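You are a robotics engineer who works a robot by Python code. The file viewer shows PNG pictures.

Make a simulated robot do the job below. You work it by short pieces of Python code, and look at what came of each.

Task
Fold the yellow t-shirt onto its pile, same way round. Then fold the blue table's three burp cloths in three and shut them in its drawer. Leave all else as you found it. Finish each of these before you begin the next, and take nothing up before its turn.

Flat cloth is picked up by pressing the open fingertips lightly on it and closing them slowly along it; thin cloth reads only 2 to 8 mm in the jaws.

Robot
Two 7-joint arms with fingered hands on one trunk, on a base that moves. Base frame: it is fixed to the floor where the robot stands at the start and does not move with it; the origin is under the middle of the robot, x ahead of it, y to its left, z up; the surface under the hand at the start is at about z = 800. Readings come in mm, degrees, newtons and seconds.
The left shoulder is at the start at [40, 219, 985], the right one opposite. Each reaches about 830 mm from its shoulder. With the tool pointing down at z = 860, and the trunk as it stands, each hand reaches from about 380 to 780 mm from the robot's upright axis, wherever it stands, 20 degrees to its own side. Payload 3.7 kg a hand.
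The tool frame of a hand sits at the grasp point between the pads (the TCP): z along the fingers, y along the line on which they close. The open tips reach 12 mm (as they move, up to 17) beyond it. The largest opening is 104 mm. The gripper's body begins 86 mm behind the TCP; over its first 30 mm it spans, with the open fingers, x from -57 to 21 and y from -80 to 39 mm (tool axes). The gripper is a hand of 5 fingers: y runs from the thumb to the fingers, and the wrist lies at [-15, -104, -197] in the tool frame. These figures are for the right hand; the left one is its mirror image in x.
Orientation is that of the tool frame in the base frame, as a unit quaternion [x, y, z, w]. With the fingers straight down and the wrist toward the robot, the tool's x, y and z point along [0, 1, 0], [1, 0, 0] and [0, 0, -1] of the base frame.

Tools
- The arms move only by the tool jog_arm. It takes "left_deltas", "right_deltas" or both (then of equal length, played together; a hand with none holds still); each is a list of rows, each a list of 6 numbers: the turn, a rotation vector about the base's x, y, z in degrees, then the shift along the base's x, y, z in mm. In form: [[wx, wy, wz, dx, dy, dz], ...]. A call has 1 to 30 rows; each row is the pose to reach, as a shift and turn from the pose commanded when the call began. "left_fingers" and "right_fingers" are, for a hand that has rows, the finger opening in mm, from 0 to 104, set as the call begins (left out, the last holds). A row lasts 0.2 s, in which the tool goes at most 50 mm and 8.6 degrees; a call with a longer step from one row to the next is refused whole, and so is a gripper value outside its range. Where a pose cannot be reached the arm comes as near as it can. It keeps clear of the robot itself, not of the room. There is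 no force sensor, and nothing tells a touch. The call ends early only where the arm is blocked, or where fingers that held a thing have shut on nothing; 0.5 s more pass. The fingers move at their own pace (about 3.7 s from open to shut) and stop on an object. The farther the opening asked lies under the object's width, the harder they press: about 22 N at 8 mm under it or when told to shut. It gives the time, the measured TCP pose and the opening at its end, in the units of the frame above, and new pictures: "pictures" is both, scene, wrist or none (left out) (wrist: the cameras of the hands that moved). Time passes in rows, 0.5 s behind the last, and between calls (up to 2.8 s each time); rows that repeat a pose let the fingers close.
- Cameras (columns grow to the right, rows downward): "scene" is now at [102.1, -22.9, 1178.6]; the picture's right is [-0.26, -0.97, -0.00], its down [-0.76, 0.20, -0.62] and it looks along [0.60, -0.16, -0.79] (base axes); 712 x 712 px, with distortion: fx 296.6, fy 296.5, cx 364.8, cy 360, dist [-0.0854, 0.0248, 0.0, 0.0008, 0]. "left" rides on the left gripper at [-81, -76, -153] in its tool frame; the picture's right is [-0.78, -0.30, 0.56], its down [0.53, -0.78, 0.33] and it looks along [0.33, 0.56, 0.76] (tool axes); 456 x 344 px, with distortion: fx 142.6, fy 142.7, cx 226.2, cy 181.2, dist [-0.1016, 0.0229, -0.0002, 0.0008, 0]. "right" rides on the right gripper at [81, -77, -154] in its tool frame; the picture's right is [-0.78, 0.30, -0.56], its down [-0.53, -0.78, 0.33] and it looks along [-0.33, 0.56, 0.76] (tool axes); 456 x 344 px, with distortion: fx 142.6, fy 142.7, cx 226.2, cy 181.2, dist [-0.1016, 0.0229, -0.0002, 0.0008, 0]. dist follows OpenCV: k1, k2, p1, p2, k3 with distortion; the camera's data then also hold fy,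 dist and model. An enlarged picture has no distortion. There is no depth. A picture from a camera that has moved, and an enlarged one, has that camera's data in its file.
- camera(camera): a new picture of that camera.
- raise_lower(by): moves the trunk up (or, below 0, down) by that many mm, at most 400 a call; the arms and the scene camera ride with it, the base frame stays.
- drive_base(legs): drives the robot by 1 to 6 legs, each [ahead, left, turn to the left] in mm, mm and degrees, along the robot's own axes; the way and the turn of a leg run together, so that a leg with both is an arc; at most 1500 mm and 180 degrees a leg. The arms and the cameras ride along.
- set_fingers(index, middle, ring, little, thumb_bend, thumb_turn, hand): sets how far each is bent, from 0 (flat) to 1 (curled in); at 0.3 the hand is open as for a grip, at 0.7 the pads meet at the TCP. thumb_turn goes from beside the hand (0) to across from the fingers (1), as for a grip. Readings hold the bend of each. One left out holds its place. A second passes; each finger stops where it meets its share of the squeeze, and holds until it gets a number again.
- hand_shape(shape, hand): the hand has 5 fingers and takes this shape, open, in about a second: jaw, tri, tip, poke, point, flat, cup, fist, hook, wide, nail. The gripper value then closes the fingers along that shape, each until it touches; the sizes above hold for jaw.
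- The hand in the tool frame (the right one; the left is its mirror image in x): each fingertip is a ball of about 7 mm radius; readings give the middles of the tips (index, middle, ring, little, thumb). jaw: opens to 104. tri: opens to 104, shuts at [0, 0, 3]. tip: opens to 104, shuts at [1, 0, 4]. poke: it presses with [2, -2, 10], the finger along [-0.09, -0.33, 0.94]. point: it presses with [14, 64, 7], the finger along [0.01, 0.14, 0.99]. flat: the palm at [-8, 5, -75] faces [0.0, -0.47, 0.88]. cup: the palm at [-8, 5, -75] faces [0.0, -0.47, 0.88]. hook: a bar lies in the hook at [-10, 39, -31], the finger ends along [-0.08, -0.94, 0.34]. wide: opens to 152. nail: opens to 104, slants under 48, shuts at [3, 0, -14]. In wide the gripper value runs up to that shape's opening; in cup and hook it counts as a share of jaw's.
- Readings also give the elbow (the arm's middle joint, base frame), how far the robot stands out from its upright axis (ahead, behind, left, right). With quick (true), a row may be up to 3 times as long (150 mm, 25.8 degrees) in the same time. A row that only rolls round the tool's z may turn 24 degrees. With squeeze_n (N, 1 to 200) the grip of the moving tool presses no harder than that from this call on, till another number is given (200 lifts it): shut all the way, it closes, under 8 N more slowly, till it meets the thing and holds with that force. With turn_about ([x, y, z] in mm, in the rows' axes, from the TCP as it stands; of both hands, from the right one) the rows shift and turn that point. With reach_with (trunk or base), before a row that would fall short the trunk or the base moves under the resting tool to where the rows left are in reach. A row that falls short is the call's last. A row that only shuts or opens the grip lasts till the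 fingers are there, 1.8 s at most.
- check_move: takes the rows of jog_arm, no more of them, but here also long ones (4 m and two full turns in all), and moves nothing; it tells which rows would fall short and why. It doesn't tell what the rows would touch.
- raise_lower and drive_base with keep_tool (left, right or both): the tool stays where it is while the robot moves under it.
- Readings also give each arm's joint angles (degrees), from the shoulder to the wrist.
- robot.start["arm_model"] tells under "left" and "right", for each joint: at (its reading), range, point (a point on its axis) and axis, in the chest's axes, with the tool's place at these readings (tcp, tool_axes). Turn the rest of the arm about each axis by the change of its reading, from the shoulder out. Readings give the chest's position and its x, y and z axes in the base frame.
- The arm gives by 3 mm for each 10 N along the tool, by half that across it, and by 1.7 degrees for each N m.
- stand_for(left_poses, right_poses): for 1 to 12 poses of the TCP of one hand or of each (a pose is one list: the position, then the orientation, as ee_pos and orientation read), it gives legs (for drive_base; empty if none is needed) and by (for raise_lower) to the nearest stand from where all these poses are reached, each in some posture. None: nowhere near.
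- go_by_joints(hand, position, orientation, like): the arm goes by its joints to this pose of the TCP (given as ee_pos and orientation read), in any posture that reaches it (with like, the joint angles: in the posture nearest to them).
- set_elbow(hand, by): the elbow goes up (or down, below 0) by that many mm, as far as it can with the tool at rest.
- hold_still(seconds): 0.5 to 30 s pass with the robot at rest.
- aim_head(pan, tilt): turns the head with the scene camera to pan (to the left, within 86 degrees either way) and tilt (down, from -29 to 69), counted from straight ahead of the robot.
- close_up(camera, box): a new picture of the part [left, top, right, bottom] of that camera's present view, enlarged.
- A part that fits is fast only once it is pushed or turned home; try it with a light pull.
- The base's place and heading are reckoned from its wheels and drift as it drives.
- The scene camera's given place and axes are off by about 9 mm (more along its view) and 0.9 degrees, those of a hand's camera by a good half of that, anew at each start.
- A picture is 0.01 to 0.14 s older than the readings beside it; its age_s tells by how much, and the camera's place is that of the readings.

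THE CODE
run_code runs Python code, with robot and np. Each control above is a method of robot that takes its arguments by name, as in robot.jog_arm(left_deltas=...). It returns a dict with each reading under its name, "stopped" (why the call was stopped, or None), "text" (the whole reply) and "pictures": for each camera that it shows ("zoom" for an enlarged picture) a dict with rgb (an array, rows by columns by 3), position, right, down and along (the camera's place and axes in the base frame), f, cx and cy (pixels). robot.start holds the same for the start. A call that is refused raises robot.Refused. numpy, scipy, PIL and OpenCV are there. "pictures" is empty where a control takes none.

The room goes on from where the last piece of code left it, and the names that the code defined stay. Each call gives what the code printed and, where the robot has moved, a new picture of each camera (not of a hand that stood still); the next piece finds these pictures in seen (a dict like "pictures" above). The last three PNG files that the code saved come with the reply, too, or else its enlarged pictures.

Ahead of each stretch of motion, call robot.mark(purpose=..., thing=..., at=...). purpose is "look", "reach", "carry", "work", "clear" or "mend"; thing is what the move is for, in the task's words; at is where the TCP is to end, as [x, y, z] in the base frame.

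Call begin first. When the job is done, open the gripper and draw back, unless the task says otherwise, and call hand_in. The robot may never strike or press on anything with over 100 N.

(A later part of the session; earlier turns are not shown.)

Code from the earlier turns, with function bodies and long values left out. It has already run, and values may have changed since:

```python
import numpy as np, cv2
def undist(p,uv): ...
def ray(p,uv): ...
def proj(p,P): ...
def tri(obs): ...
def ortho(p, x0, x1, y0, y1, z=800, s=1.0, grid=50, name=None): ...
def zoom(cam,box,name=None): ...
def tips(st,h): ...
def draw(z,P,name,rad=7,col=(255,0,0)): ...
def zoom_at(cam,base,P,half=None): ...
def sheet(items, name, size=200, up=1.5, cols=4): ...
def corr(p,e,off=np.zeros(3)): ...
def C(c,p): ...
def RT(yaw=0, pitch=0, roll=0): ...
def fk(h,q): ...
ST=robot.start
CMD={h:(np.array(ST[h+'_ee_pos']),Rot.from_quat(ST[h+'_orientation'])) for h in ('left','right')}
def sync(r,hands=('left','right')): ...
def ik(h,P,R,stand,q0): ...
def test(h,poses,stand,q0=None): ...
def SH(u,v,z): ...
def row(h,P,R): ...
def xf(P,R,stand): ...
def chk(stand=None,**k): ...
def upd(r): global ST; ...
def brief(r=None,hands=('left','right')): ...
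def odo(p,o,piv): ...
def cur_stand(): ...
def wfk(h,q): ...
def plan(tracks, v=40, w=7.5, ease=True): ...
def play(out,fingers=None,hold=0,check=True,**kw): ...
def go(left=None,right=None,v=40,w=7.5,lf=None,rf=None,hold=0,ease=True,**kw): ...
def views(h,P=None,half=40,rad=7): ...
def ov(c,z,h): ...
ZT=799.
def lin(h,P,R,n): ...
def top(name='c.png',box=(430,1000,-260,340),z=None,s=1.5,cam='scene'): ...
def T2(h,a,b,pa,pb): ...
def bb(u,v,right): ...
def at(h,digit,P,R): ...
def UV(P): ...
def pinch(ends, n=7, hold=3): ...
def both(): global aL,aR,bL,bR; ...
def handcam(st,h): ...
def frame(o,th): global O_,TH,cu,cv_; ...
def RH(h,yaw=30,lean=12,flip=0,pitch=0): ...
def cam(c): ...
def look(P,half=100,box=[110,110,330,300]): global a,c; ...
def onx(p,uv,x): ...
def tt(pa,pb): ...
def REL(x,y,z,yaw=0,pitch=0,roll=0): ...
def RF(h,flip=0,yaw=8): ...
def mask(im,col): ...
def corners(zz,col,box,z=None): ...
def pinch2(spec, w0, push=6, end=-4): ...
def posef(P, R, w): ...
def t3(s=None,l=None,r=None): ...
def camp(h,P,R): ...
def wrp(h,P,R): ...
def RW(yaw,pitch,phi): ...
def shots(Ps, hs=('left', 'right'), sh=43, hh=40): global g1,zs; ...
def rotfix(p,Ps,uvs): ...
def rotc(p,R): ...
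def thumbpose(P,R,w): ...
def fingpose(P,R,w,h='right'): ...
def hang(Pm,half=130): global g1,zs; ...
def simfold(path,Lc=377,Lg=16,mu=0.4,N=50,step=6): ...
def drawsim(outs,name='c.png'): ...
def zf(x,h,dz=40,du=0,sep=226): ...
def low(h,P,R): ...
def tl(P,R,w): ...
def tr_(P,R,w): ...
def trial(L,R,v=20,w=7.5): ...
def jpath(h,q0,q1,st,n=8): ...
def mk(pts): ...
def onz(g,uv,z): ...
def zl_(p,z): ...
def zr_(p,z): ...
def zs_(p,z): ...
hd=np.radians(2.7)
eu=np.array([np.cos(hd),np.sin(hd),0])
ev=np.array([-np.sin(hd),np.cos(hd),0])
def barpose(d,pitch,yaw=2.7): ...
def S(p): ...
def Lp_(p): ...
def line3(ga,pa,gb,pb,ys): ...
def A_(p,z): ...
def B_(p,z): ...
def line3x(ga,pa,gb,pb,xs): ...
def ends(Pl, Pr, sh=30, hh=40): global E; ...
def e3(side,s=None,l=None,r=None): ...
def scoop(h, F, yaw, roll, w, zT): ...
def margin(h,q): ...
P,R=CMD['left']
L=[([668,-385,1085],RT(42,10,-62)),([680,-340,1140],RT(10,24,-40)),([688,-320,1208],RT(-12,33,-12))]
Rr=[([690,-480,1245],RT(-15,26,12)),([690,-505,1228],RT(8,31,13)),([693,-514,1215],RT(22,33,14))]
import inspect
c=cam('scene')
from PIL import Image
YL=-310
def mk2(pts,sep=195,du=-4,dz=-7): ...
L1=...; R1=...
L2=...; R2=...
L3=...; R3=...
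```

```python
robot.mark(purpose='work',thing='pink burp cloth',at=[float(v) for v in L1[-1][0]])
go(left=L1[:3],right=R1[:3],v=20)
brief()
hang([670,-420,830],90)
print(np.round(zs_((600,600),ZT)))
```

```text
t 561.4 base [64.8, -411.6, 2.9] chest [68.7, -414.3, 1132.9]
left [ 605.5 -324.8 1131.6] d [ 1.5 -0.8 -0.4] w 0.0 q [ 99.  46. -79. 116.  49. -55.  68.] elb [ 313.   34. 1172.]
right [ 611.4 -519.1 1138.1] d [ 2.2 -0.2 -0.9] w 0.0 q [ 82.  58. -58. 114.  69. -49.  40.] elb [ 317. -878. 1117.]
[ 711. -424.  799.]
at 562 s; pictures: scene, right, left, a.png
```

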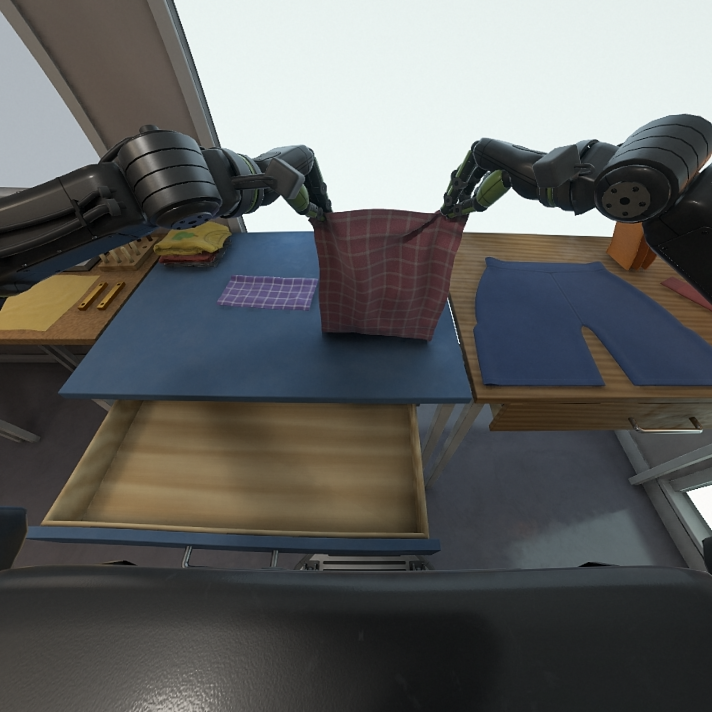

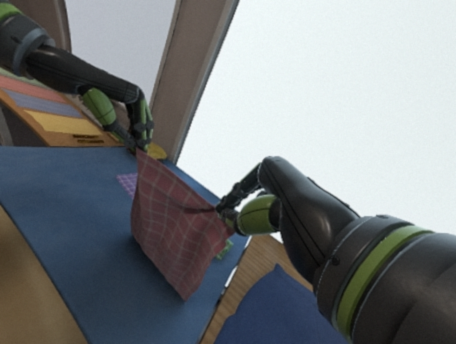

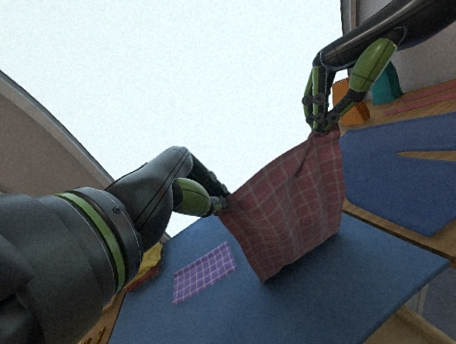

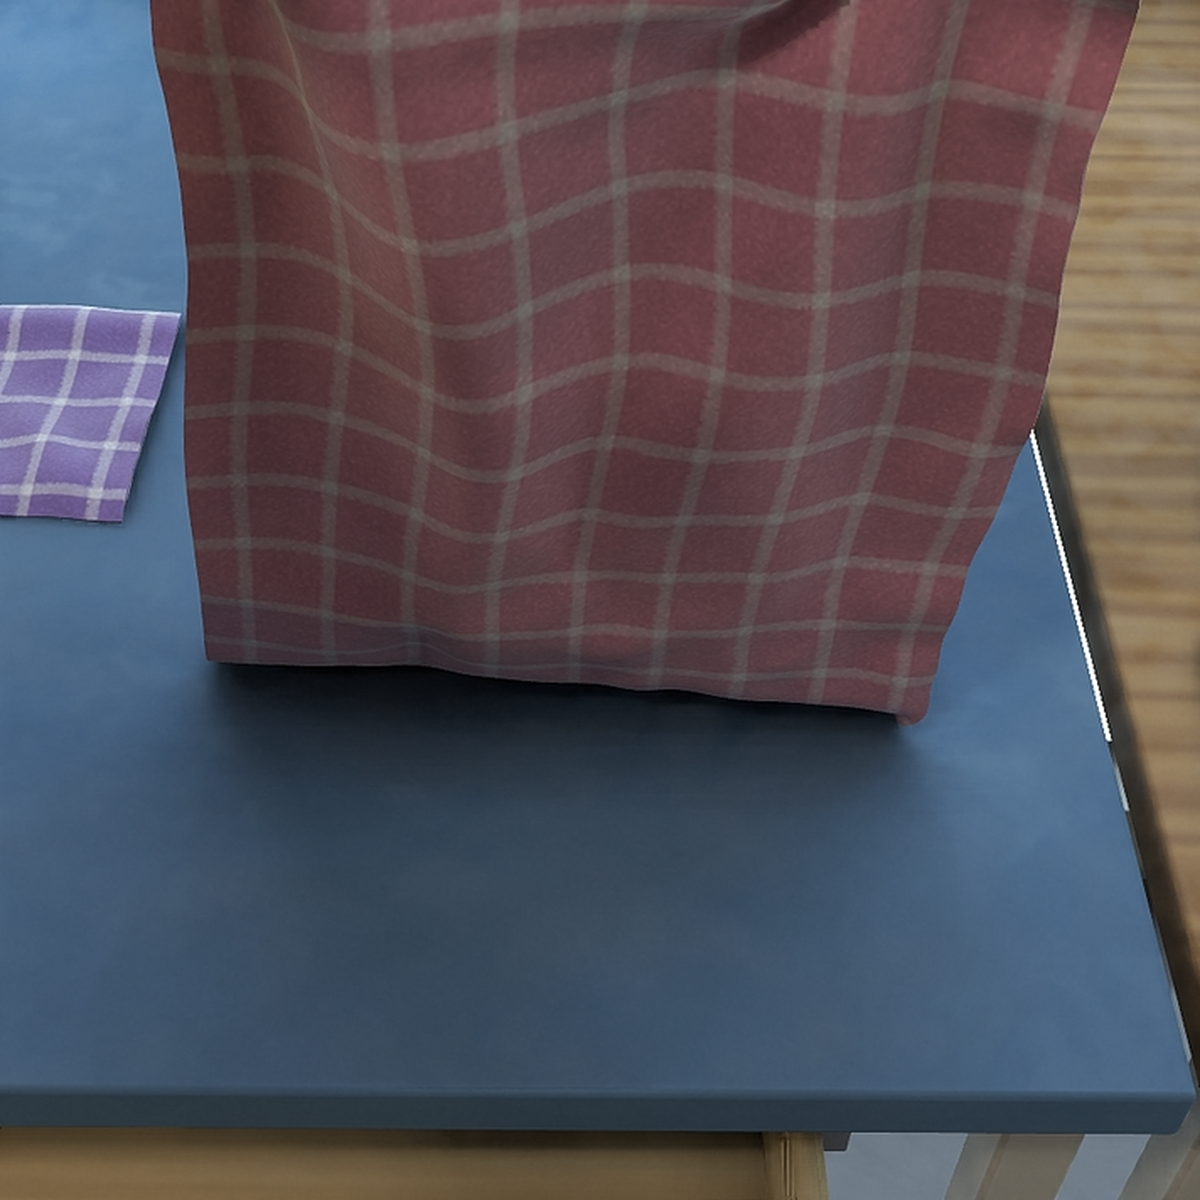

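```python
go(left=L1[3:],right=R1[3:],v=20)
brief()
hang([600,-420,850],110)
```

```text
t 566.4 base [64.8, -411.6, 2.9] chest [68.0, -414.3, 1133.2]
left [ 513.1 -328.4 1049.8] d [ 1.1 -0.1 -0.2] w 0.0 q [ 88.  54. -82. 138.  33. -60.  81.] elb [ 283.   63. 1131.]
right [ 518.5 -523.7 1056.4] d [ 1.3 -0.4 -0.6] w 0.0 q [ 67.  72. -58. 134.  61. -37.  49.] elb [ 242. -922. 1100.]
at 567 s; pictures: scene, right, left, a.png
```

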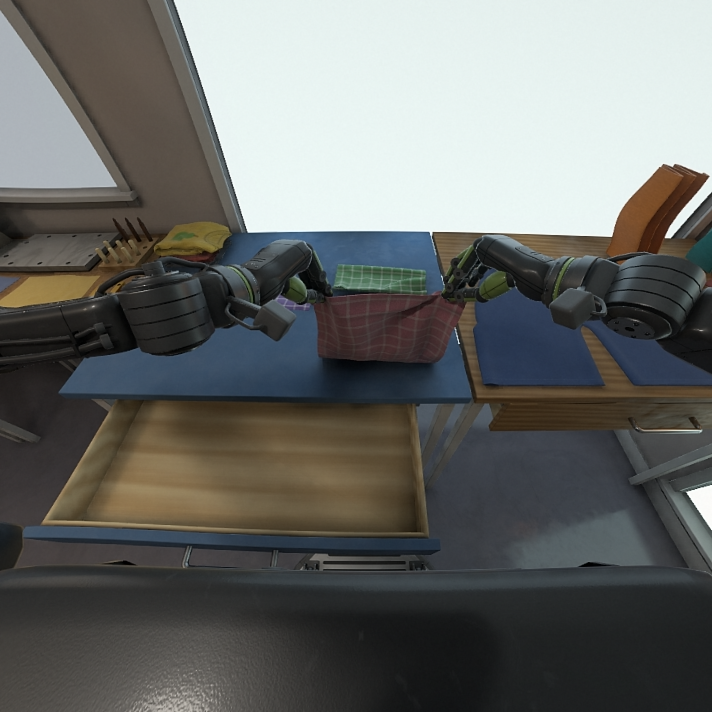

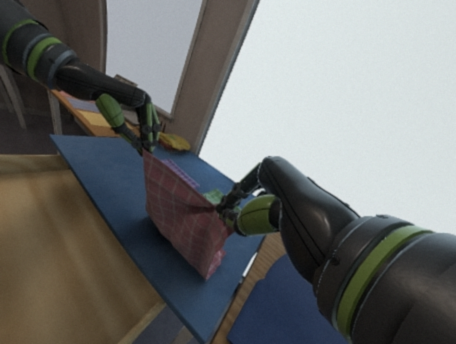

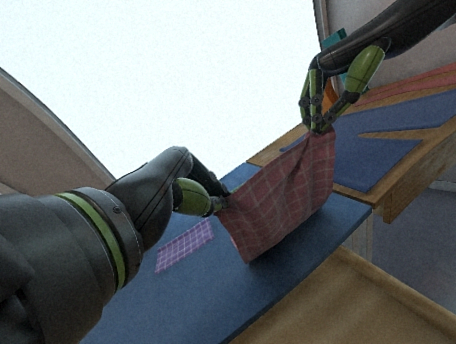

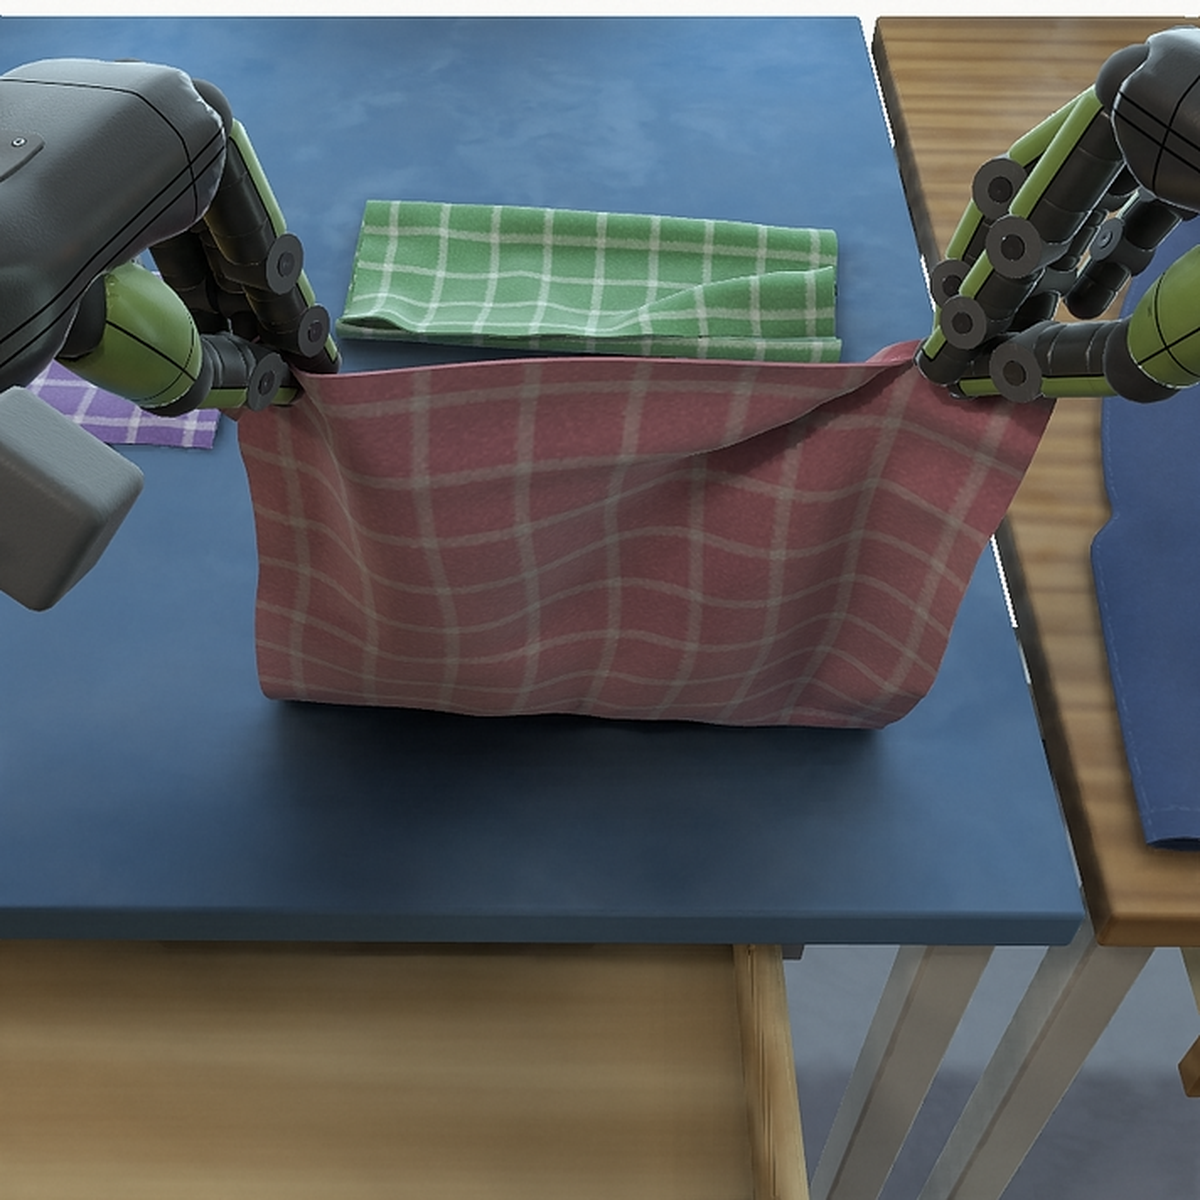

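```python
print(np.round(zs_((275,698),ZT+15)),np.round(zs_((885,726),ZT+15)))
robot.mark(purpose='work',thing='pink burp cloth',at=[float(v) for v in L2[-1][0]])
go(left=L2,right=R2,v=20)
brief()
hang([660,-420,840],85)
```

```text
[ 577. -288.  814.] [ 575. -544.  814.]
t 570.7 base [64.8, -411.6, 2.9] chest [70.2, -414.3, 1132.5]
left [ 755.  -317.3  918.4] d [ 1.  -0.4 -0.6] w 0.0 q [ 86.  26. -94.  71.  58. -34.  52.] elb [ 381.  -57. 1109.]
right [ 760.4 -511.2  925.1] d [ 1.2  0.7 -0.9] w 0.0 q [ 73.  35. -71.  74.  65. -38.  22.] elb [ 387. -784. 1061.]
at 571 s; pictures: scene, right, left, a.png
```

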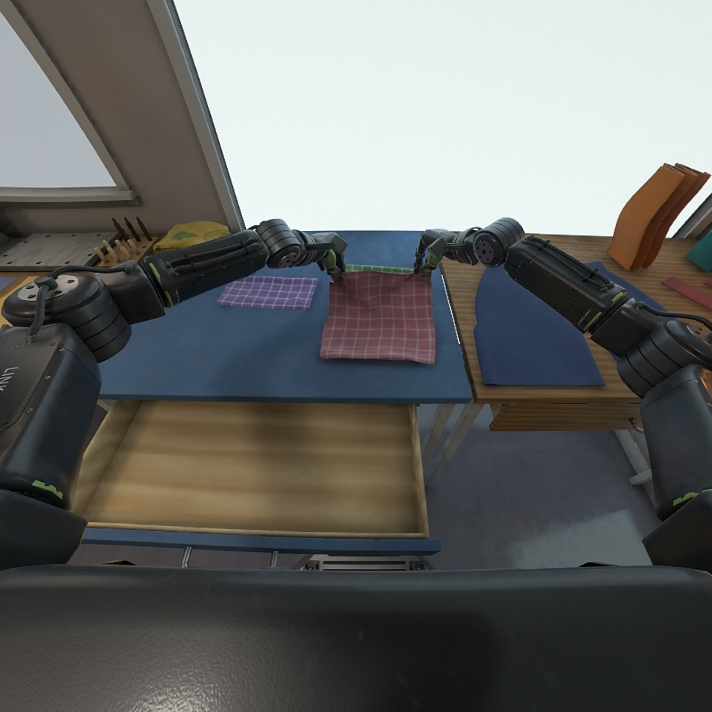

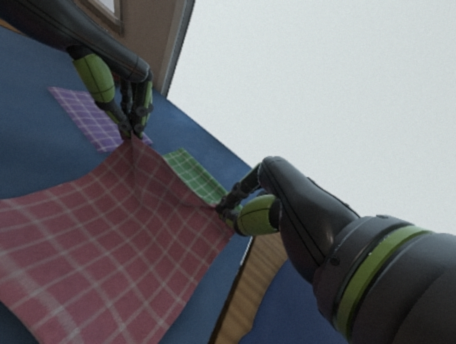

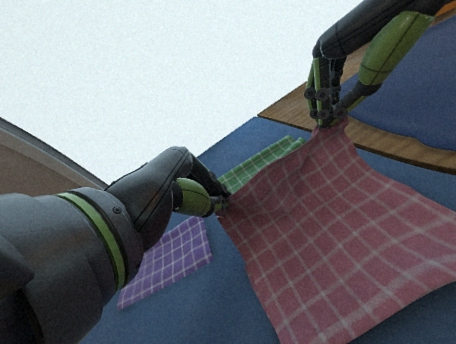

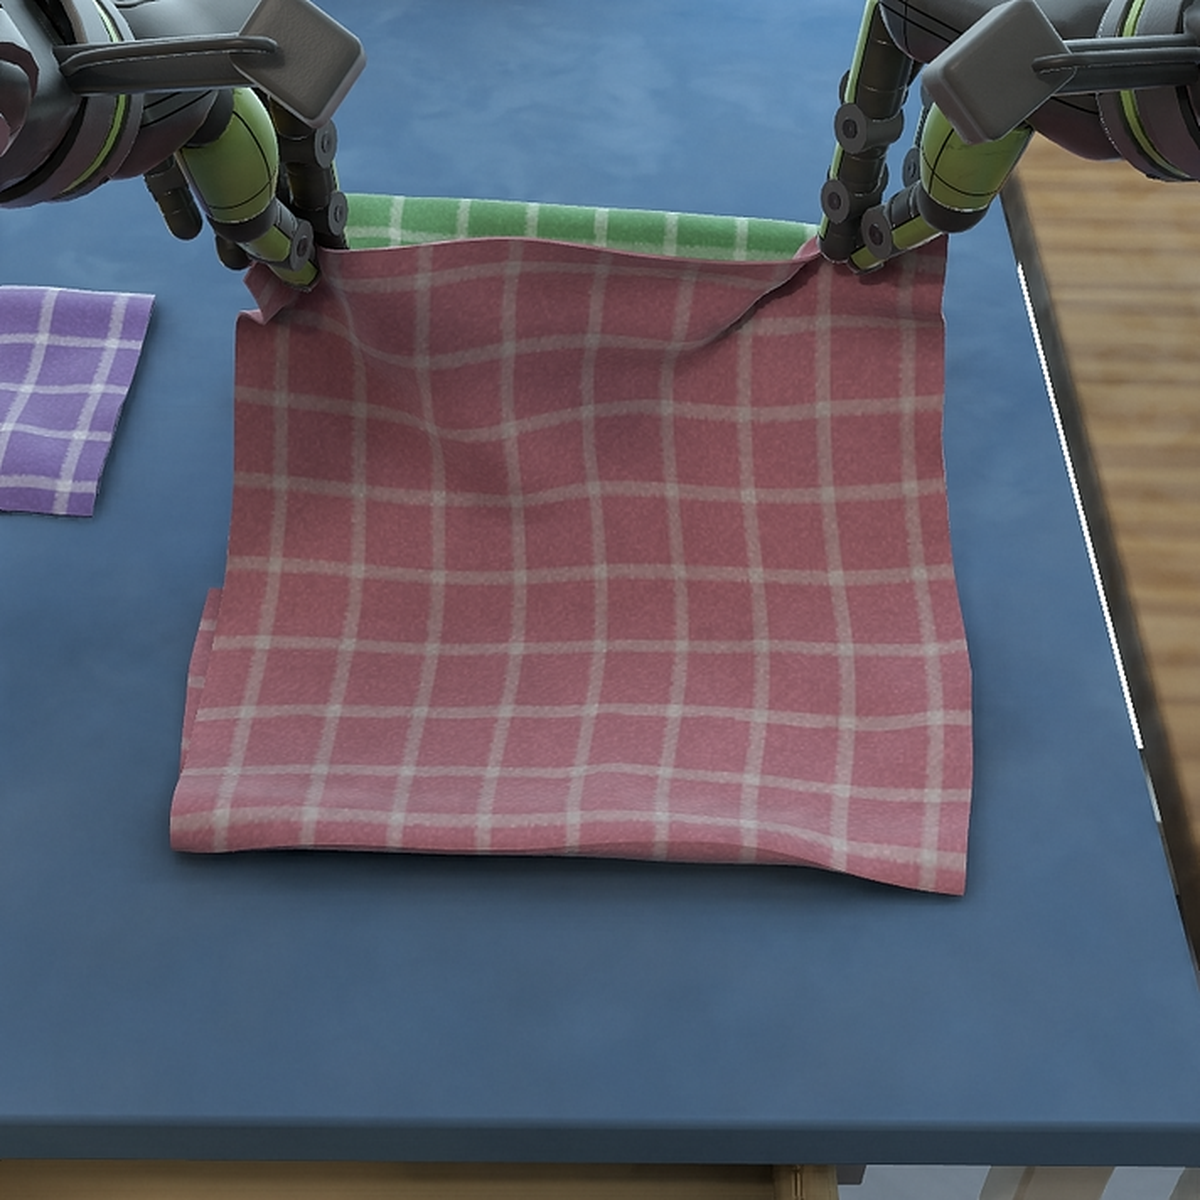

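```python
for p,z in [((210,590),2),((175,850),6),((560,852),8),((963,893),4),((230,565),25),((950,575),25),((218,642),12),((965,650),12)]: print(p,np.round(zs_(p,ZT+z)))
```

```text
(210, 590) [ 706. -281.  801.]
(175, 850) [ 580. -287.  805.]
(560, 852) [ 585. -413.  807.]
(963, 893) [ 578. -544.  803.]
(230, 565) [ 696. -292.  824.]
(950, 575) [ 704. -547.  824.]
(218, 642) [ 670. -289.  811.]
(965, 650) [ 680. -553.  811.]
at 571 s; pictures: none, as the robot has not moved
```

```python
L3,R3=mk2([(762,92,(-10,18,-12),(22,20,10)),(733,69,(-11,24,-12),(22,26,12)),(668,48,(-13,33,-12),(23,35,14)),(612,33,(-14,40,-12),(24,42,15))],du=-6,dz=-6)
robot.mark(purpose='work',thing='pink burp cloth',at=[float(v) for v in L3[-1][0]])
go(left=L3,right=R3,v=20)
brief()
hang([640,-420,815],80)
print(tips(ST,'left').round(0)); print(tips(ST,'right').round(0))
```

```text
t 573.5 base [64.8, -411.6, 2.9] chest [68.3, -414.3, 1133.5]
left [ 613.2 -323.8  831.9] d [ 1.2 -0.2 -0.1] w 0.0 q [ 40.  41. -68. 105. -22. -32.  87.] elb [250.   9. 945.]
right [ 616.  -518.3  837. ] d [ 0.8  0.3 -1. ] w 0.0 q [ 20.  45. -41. 104.  18. -11.  40.] elb [ 226. -842.  922.]
[[ 614. -332.  831.]
 [ 622. -313.  828.]
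 [ 623. -299.  828.]
 [ 623. -281.  836.]
 [ 613. -321.  827.]]
[[ 612. -513.  835.]
 [ 624. -520.  834.]
 [ 630. -540.  832.]
 [ 634. -559.  840.]
 [ 614. -521.  831.]]
at 574 s; pictures: scene, right, left, a.png
```

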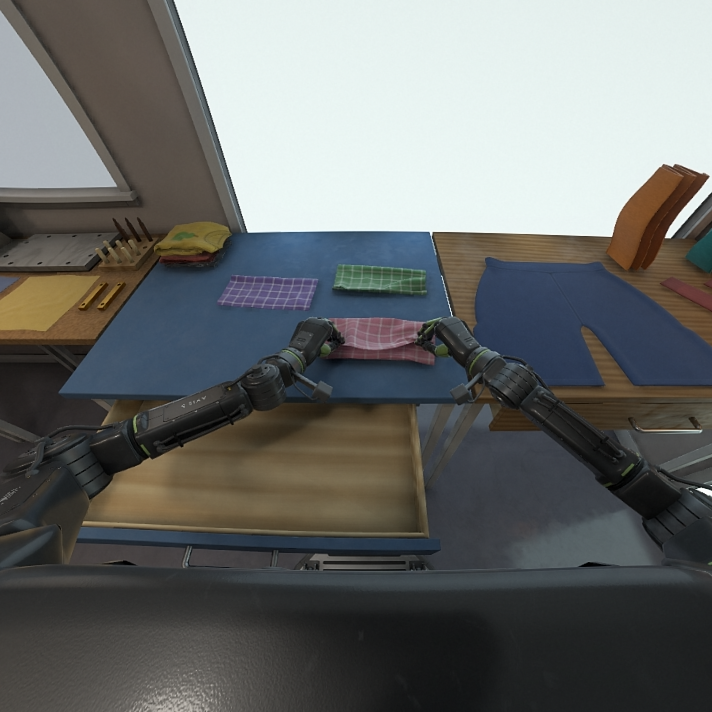

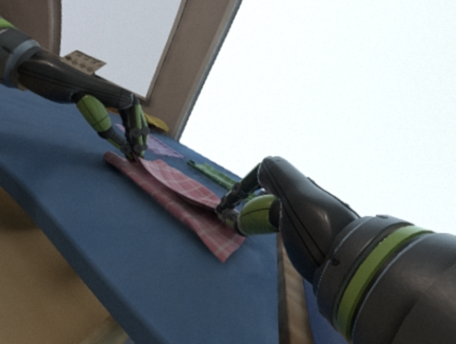

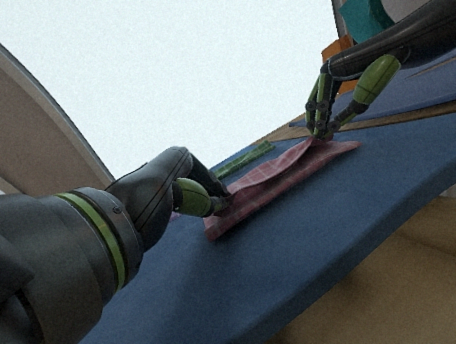

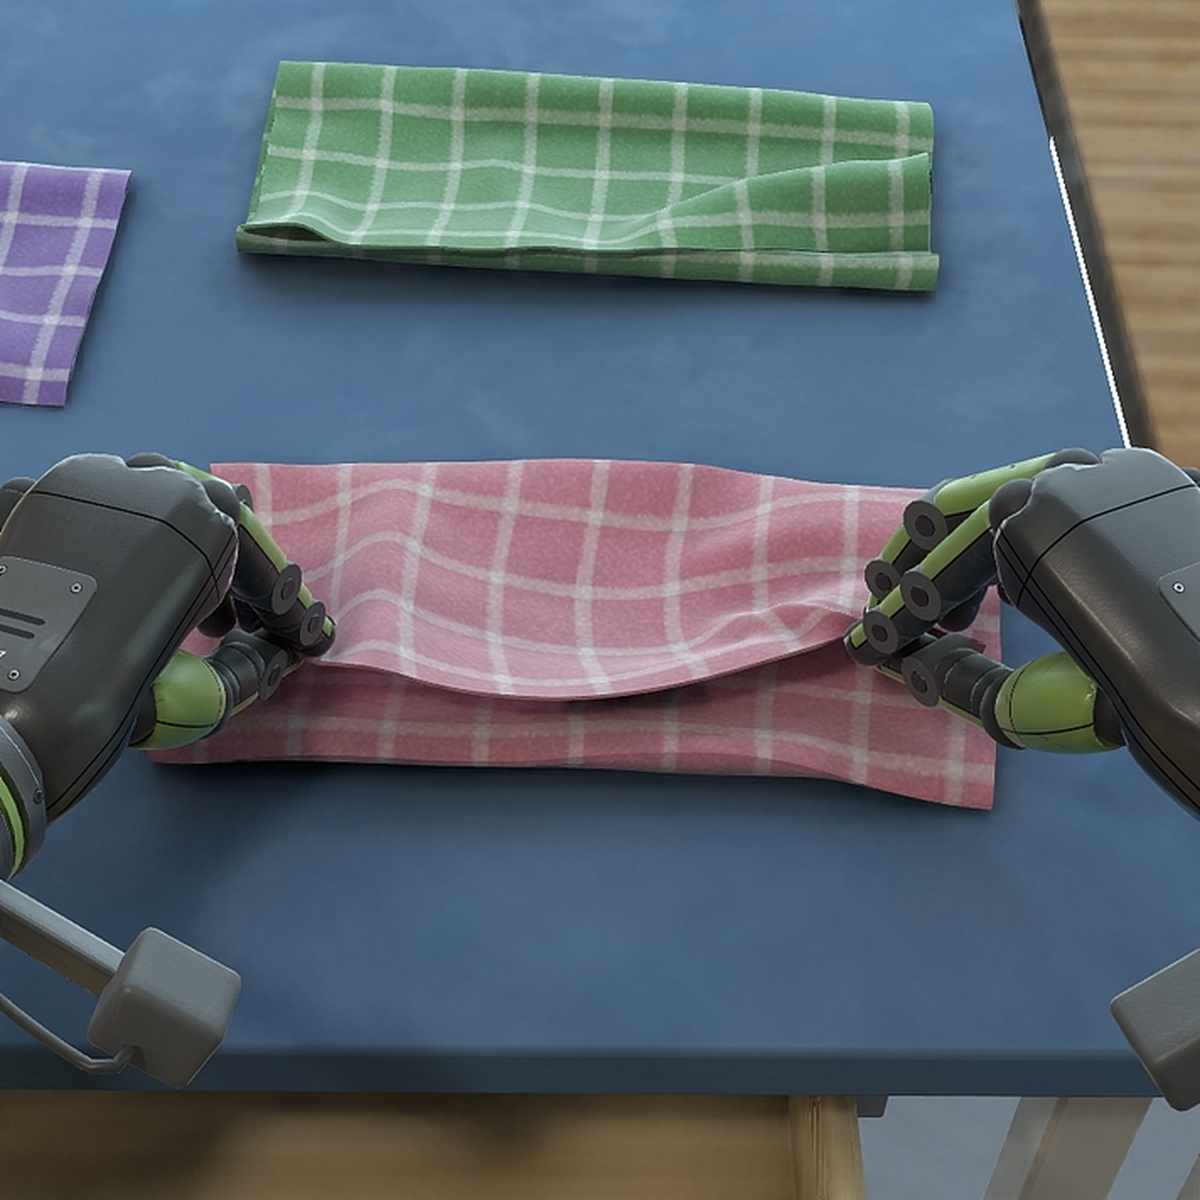

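```python
for p,z in [((212,464),6),((600,460),10),((930,488),6),((150,762),6),((560,765),8),((992,808),4),((550,698),20),((985,645),25)]: print(p,np.round(zs_(p,ZT+z)))
ends([605,-315,820],[610,-530,822],sh=26,hh=42)
```

```text
(212, 464) [ 713. -288.  805.]
(600, 460) [ 717. -422.  809.]
(930, 488) [ 714. -535.  805.]
(150, 762) [ 580. -286.  805.]
(560, 765) [ 584. -413.  807.]
(992, 808) [ 577. -544.  803.]
(550, 698) [ 601. -409.  819.]
(985, 645) [ 625. -543.  824.]
at 574 s; pictures: a.png, b.png
```

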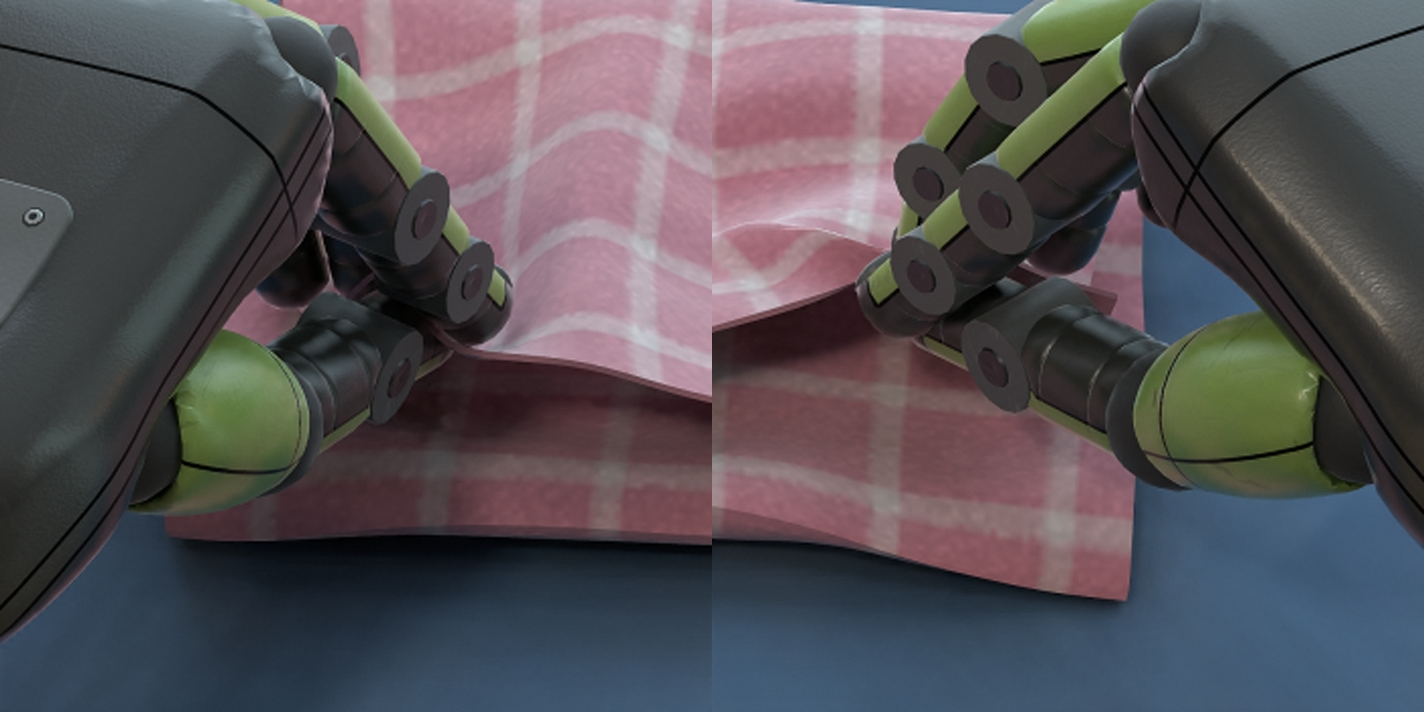

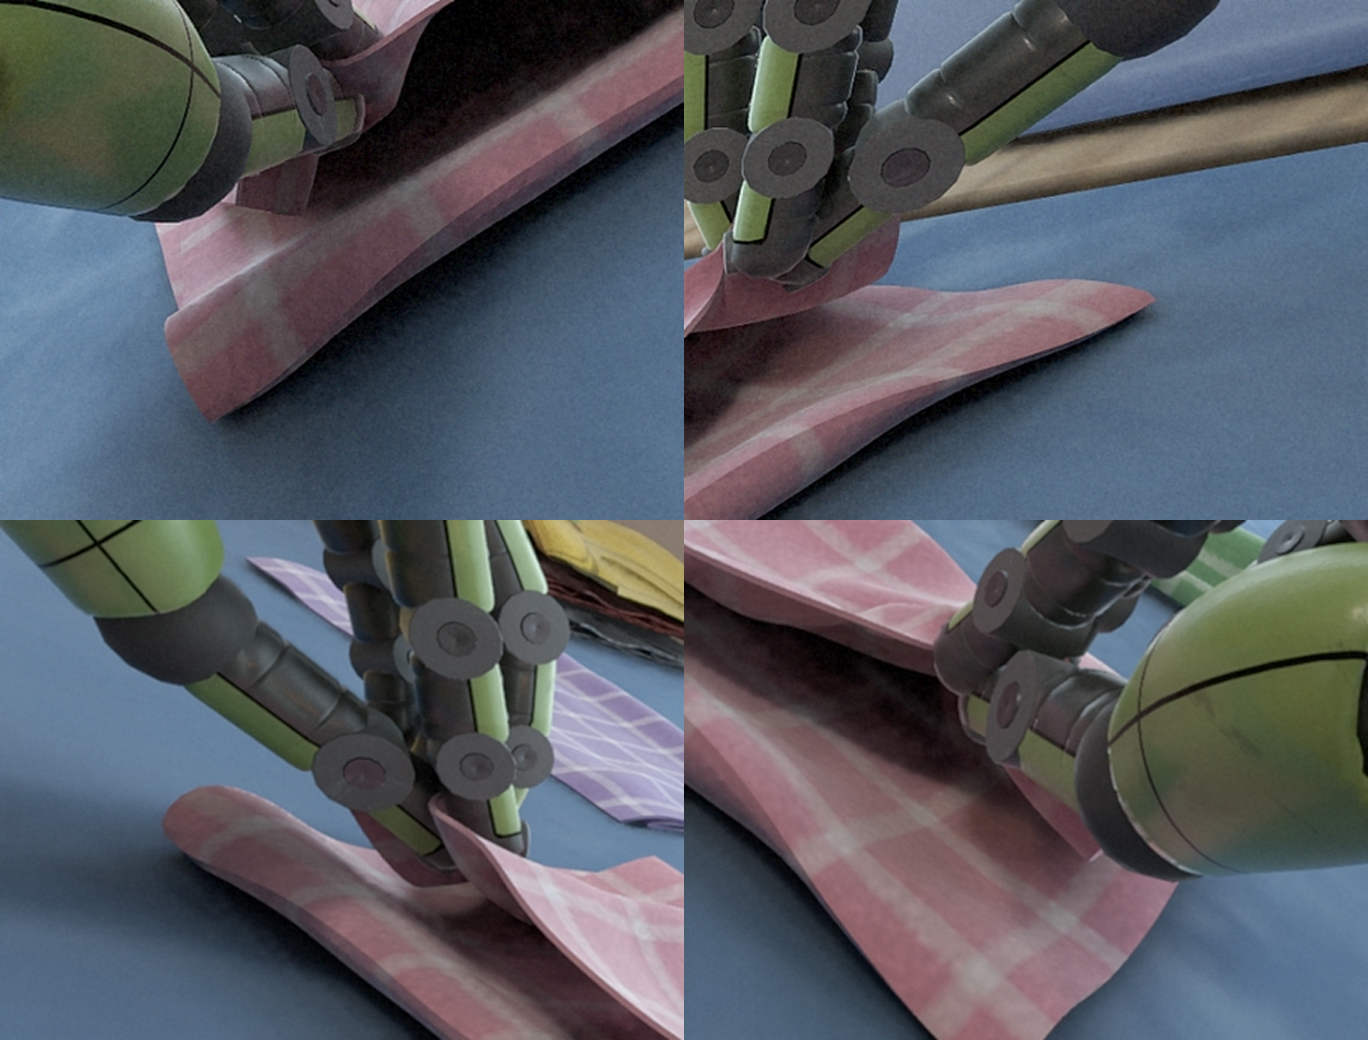

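```python
print(np.round(zs_((862,650),835)),np.round(zs_((315,635),831)))
def xe(y): return 469-0.047*y
YW={'left':(-7,-5),'right':(13,5)}
def RH(h,p): return RT(YW[h][0],p,YW[h][1])
def seq(h,y0,y1,x0):
    e=xe(y1)
    return [fingpose((x0+45,y0,830),RH(h,6),56,h),fingpose((x0+45,y0,816),RH(h,6),56,h),fingpose((e+10,y1,816),RH(h,6),56,h),
      fingpose((e+10,y1,818),RH(h,30),56,h),thumbpose((e-25,y1,770),RH(h,50),56),thumbpose((e-12,y1,808),RH(h,50),50),thumbpose((e-12,y1,808),RH(h,50),0),
      (np.array([e-50,y1,800]),RH(h,40)),(np.array([e-90,y1,765]),RH(h,28)),(np.array([e-135,y1,715]),RH(h,18))]
SL=seq('left',-316,-220,580);SR=seq('right',-516,-420,580)
test('left',SL,cur_stand());test('right',SR,cur_stand())
print(trial(SL,SR))
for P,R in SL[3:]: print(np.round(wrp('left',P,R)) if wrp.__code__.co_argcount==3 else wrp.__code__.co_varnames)
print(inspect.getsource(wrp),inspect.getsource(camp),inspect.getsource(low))
```

```text
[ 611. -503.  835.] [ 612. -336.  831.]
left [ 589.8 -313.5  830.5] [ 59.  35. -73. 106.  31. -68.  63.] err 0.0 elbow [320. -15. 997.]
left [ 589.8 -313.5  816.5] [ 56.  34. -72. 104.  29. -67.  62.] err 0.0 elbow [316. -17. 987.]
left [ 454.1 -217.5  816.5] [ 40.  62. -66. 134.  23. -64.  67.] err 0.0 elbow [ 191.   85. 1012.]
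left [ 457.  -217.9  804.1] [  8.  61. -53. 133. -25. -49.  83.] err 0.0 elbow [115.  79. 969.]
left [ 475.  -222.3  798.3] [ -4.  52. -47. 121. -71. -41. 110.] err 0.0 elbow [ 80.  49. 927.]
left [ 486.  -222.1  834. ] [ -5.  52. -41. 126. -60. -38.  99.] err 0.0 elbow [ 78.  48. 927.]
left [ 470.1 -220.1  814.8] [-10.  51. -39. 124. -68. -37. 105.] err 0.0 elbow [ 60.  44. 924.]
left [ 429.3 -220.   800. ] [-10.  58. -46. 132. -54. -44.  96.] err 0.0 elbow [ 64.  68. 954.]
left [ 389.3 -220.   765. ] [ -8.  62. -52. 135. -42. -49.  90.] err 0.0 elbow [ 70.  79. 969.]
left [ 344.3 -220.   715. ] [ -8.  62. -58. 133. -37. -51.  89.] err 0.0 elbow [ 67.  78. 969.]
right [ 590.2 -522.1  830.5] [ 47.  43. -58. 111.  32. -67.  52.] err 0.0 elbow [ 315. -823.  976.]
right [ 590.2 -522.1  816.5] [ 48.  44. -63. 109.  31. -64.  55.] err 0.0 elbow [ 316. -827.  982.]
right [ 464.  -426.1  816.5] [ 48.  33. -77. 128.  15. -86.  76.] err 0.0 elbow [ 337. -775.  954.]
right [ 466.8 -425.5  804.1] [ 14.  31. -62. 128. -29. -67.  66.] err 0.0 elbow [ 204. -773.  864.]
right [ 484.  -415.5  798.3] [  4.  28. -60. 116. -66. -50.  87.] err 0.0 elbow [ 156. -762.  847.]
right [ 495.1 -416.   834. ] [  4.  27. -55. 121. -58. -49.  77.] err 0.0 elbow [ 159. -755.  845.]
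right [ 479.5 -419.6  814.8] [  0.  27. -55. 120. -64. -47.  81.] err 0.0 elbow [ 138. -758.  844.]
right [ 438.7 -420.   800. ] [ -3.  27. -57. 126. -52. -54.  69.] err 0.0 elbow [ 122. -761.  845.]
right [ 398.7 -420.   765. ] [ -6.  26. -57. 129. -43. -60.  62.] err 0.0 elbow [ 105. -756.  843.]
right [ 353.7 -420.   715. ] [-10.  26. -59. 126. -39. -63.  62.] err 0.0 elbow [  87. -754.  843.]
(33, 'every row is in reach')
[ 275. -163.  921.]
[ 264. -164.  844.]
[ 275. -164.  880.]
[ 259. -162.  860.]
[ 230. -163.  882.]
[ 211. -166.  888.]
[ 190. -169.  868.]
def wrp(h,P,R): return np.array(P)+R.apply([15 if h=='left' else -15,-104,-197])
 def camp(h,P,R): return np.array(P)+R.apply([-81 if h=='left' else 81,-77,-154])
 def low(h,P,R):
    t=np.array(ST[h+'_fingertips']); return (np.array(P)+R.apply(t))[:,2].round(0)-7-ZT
at 574 s; pictures: scene
```

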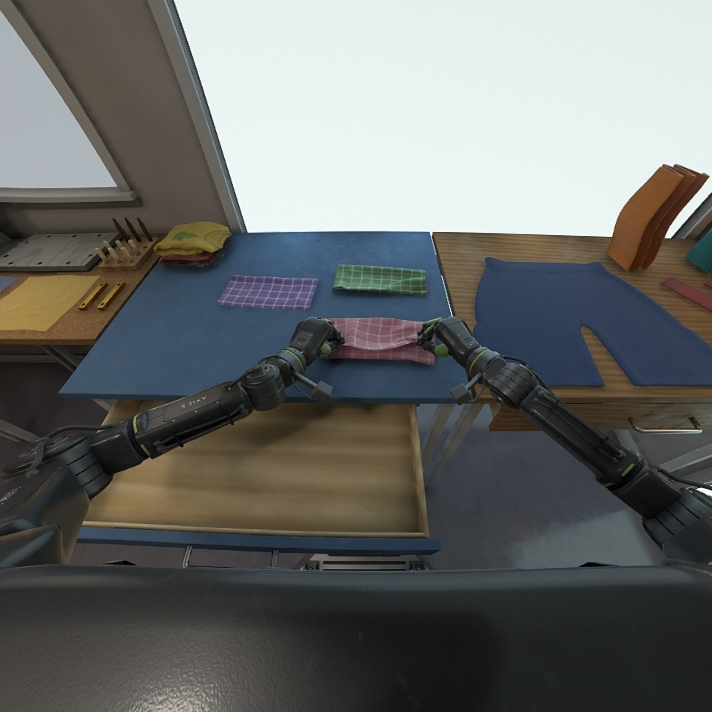

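```python
L4,R4=mk2([(600,29,(-14,44,-12),(24,45,15)),(590,25,(-14,47,-12),(24,47,15))],du=-13,dz=-2,sep=198)
print(L4[-1][0],R4[-1][0])
robot.mark(purpose='work',thing='pink burp cloth',at=[float(v) for v in L4[-1][0]])
go(left=L4,right=R4,v=10)
hang([630,-420,815],80)
ends([590,-315,815],[586,-530,815],sh=26,hh=42)
hang([630,-420,815],80)
brief()
```

```text
[ 590.  -324.6  824. ] [ 586.3 -523.   826. ]
t 574.9 base [64.8, -411.6, 2.9] chest [67.5, -414.4, 1133.6]
left [ 590.2 -324.9  823.8] d [ 0.2 -0.3 -0.2] w 0.0 q [ 26.  39. -59. 106. -42. -28.  94.] elb [207.   1. 909.]
right [ 587.3 -522.5  825.8] d [ 1.   0.5 -0.2] w 0.0 q [  9.  43. -33. 106.  13.  -4.  38.] elb [ 184. -835.  900.]
at 575 s; pictures: scene, right, left, b.png, a.png
```

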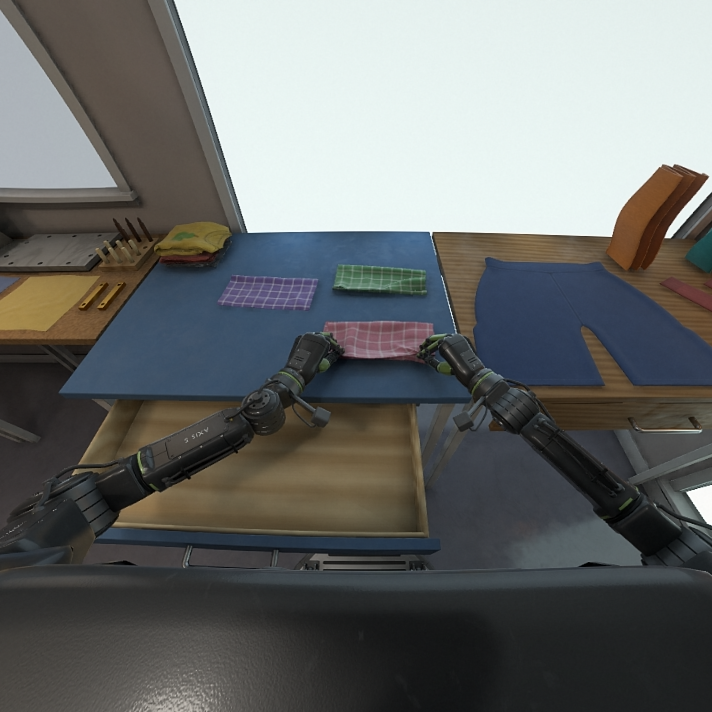

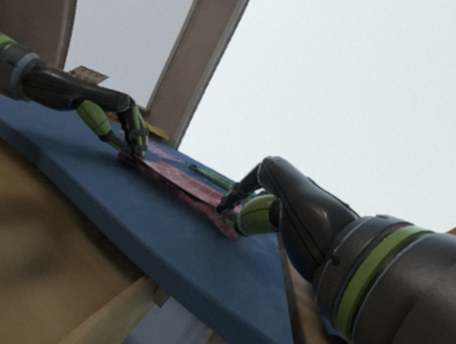

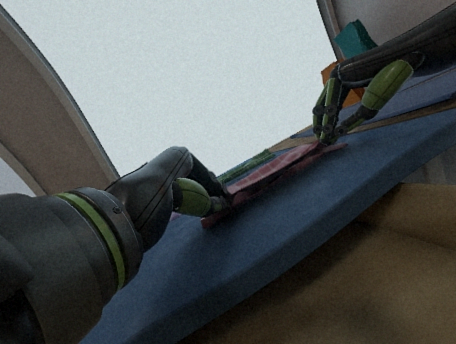

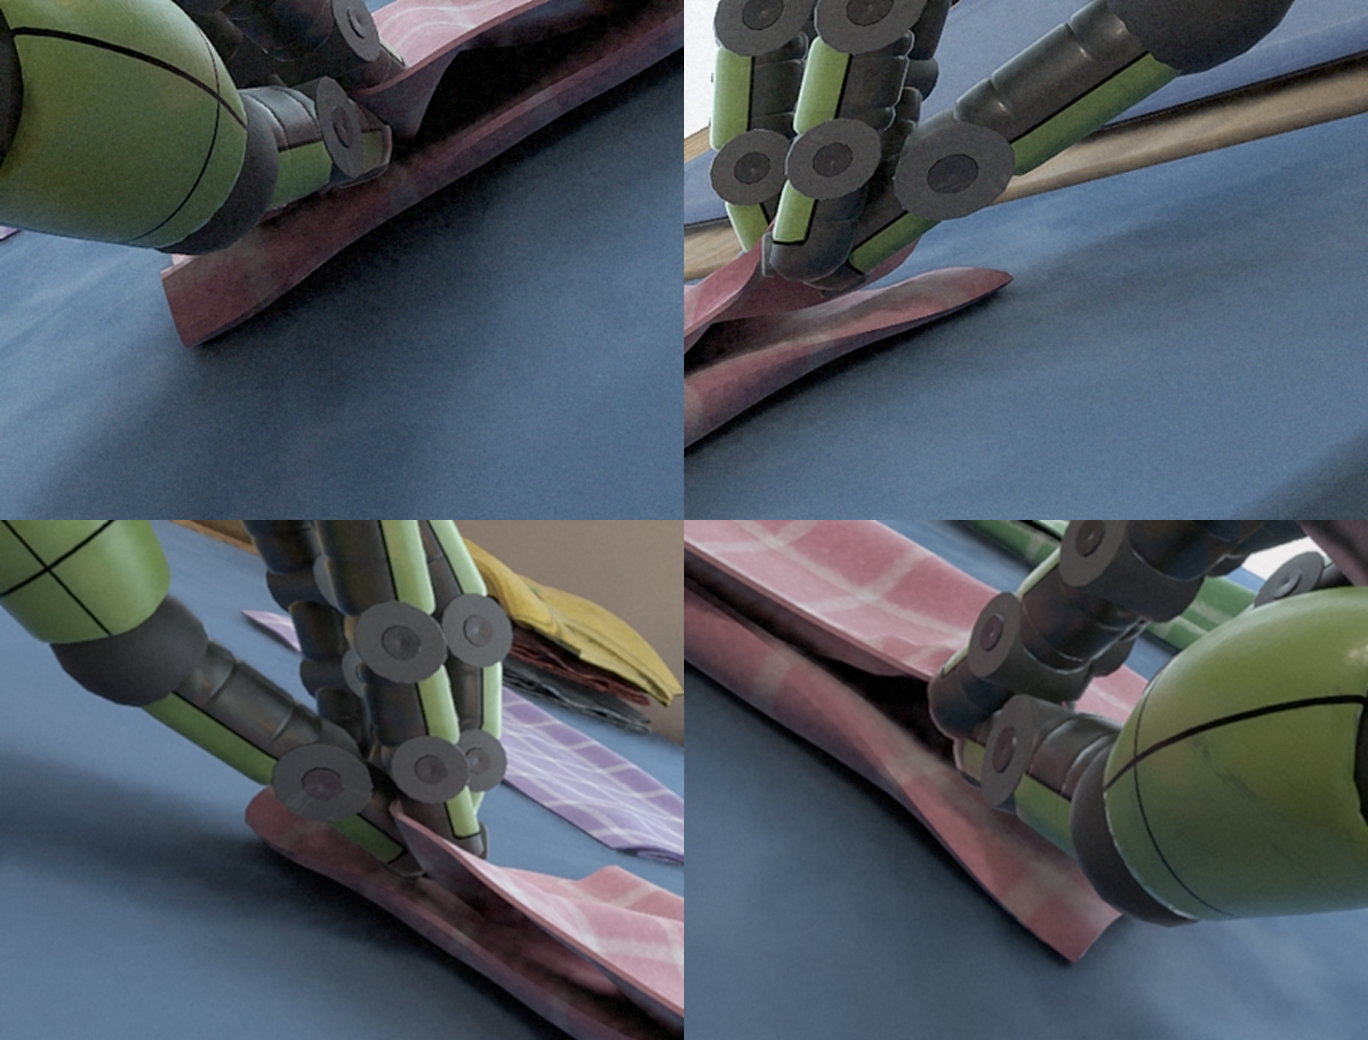

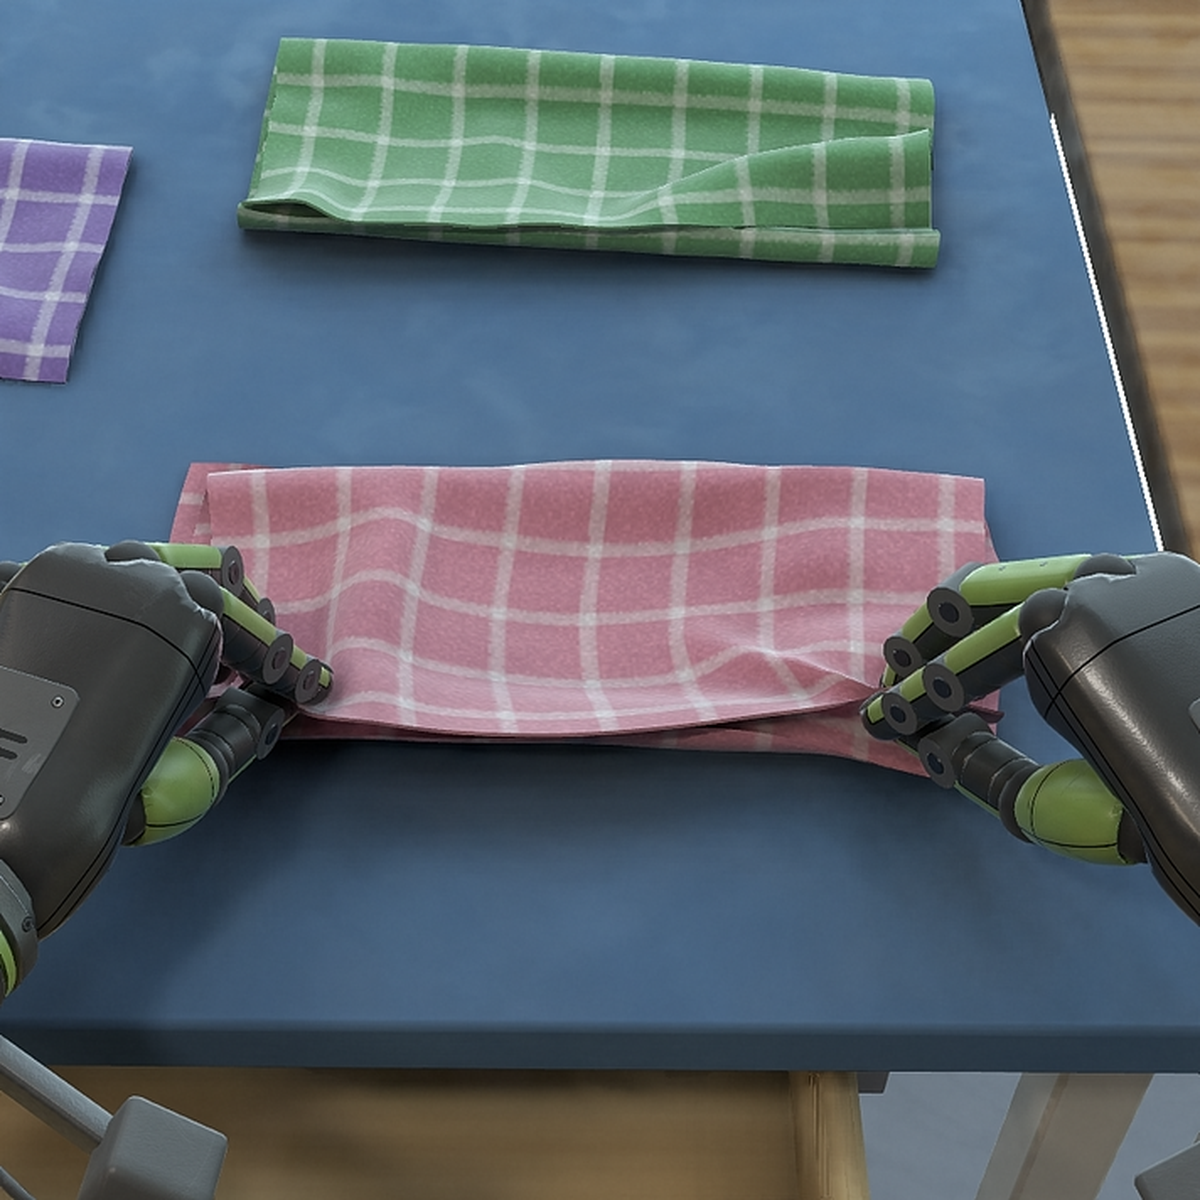

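```python
robot.mark(purpose='clear',thing='pink burp cloth',at=[590,-324,832])
play({h:lin(h,CMD[h][0]+[0,0,9],CMD[h][1],5) for h in ('left','right')},{'left':28,'right':28},hold=1)
brief()
ends([590,-315,815],[586,-530,815],sh=26,hh=42)
print(tips(ST,'left').round(0)); print(tips(ST,'right').round(0))
```

```text
t 576.4 base [64.8, -411.6, 2.9] chest [67.8, -414.5, 1133.6]
left [ 590.6 -325.3  832.1] d [ 0.6 -0.7 -0.9] w 27.5 q [ 28.  40. -60. 107. -40. -29.  93.] elb [210.   3. 913.]
right [ 587.5 -522.9  834. ] d [ 1.2  0.1 -1. ] w 27.9 q [  9.  44. -32. 107.  13.  -5.  38.] elb [ 186. -838.  903.]
[[ 604. -335.  845.]
 [ 611. -320.  844.]
 [ 615. -303.  843.]
 [ 614. -287.  851.]
 [ 578. -323.  814.]]
[[ 599. -511.  847.]
 [ 609. -524.  844.]
 [ 617. -539.  844.]
 [ 619. -557.  852.]
 [ 575. -527.  816.]]
at 576 s; pictures: scene, right, left, a.png, b.png
```

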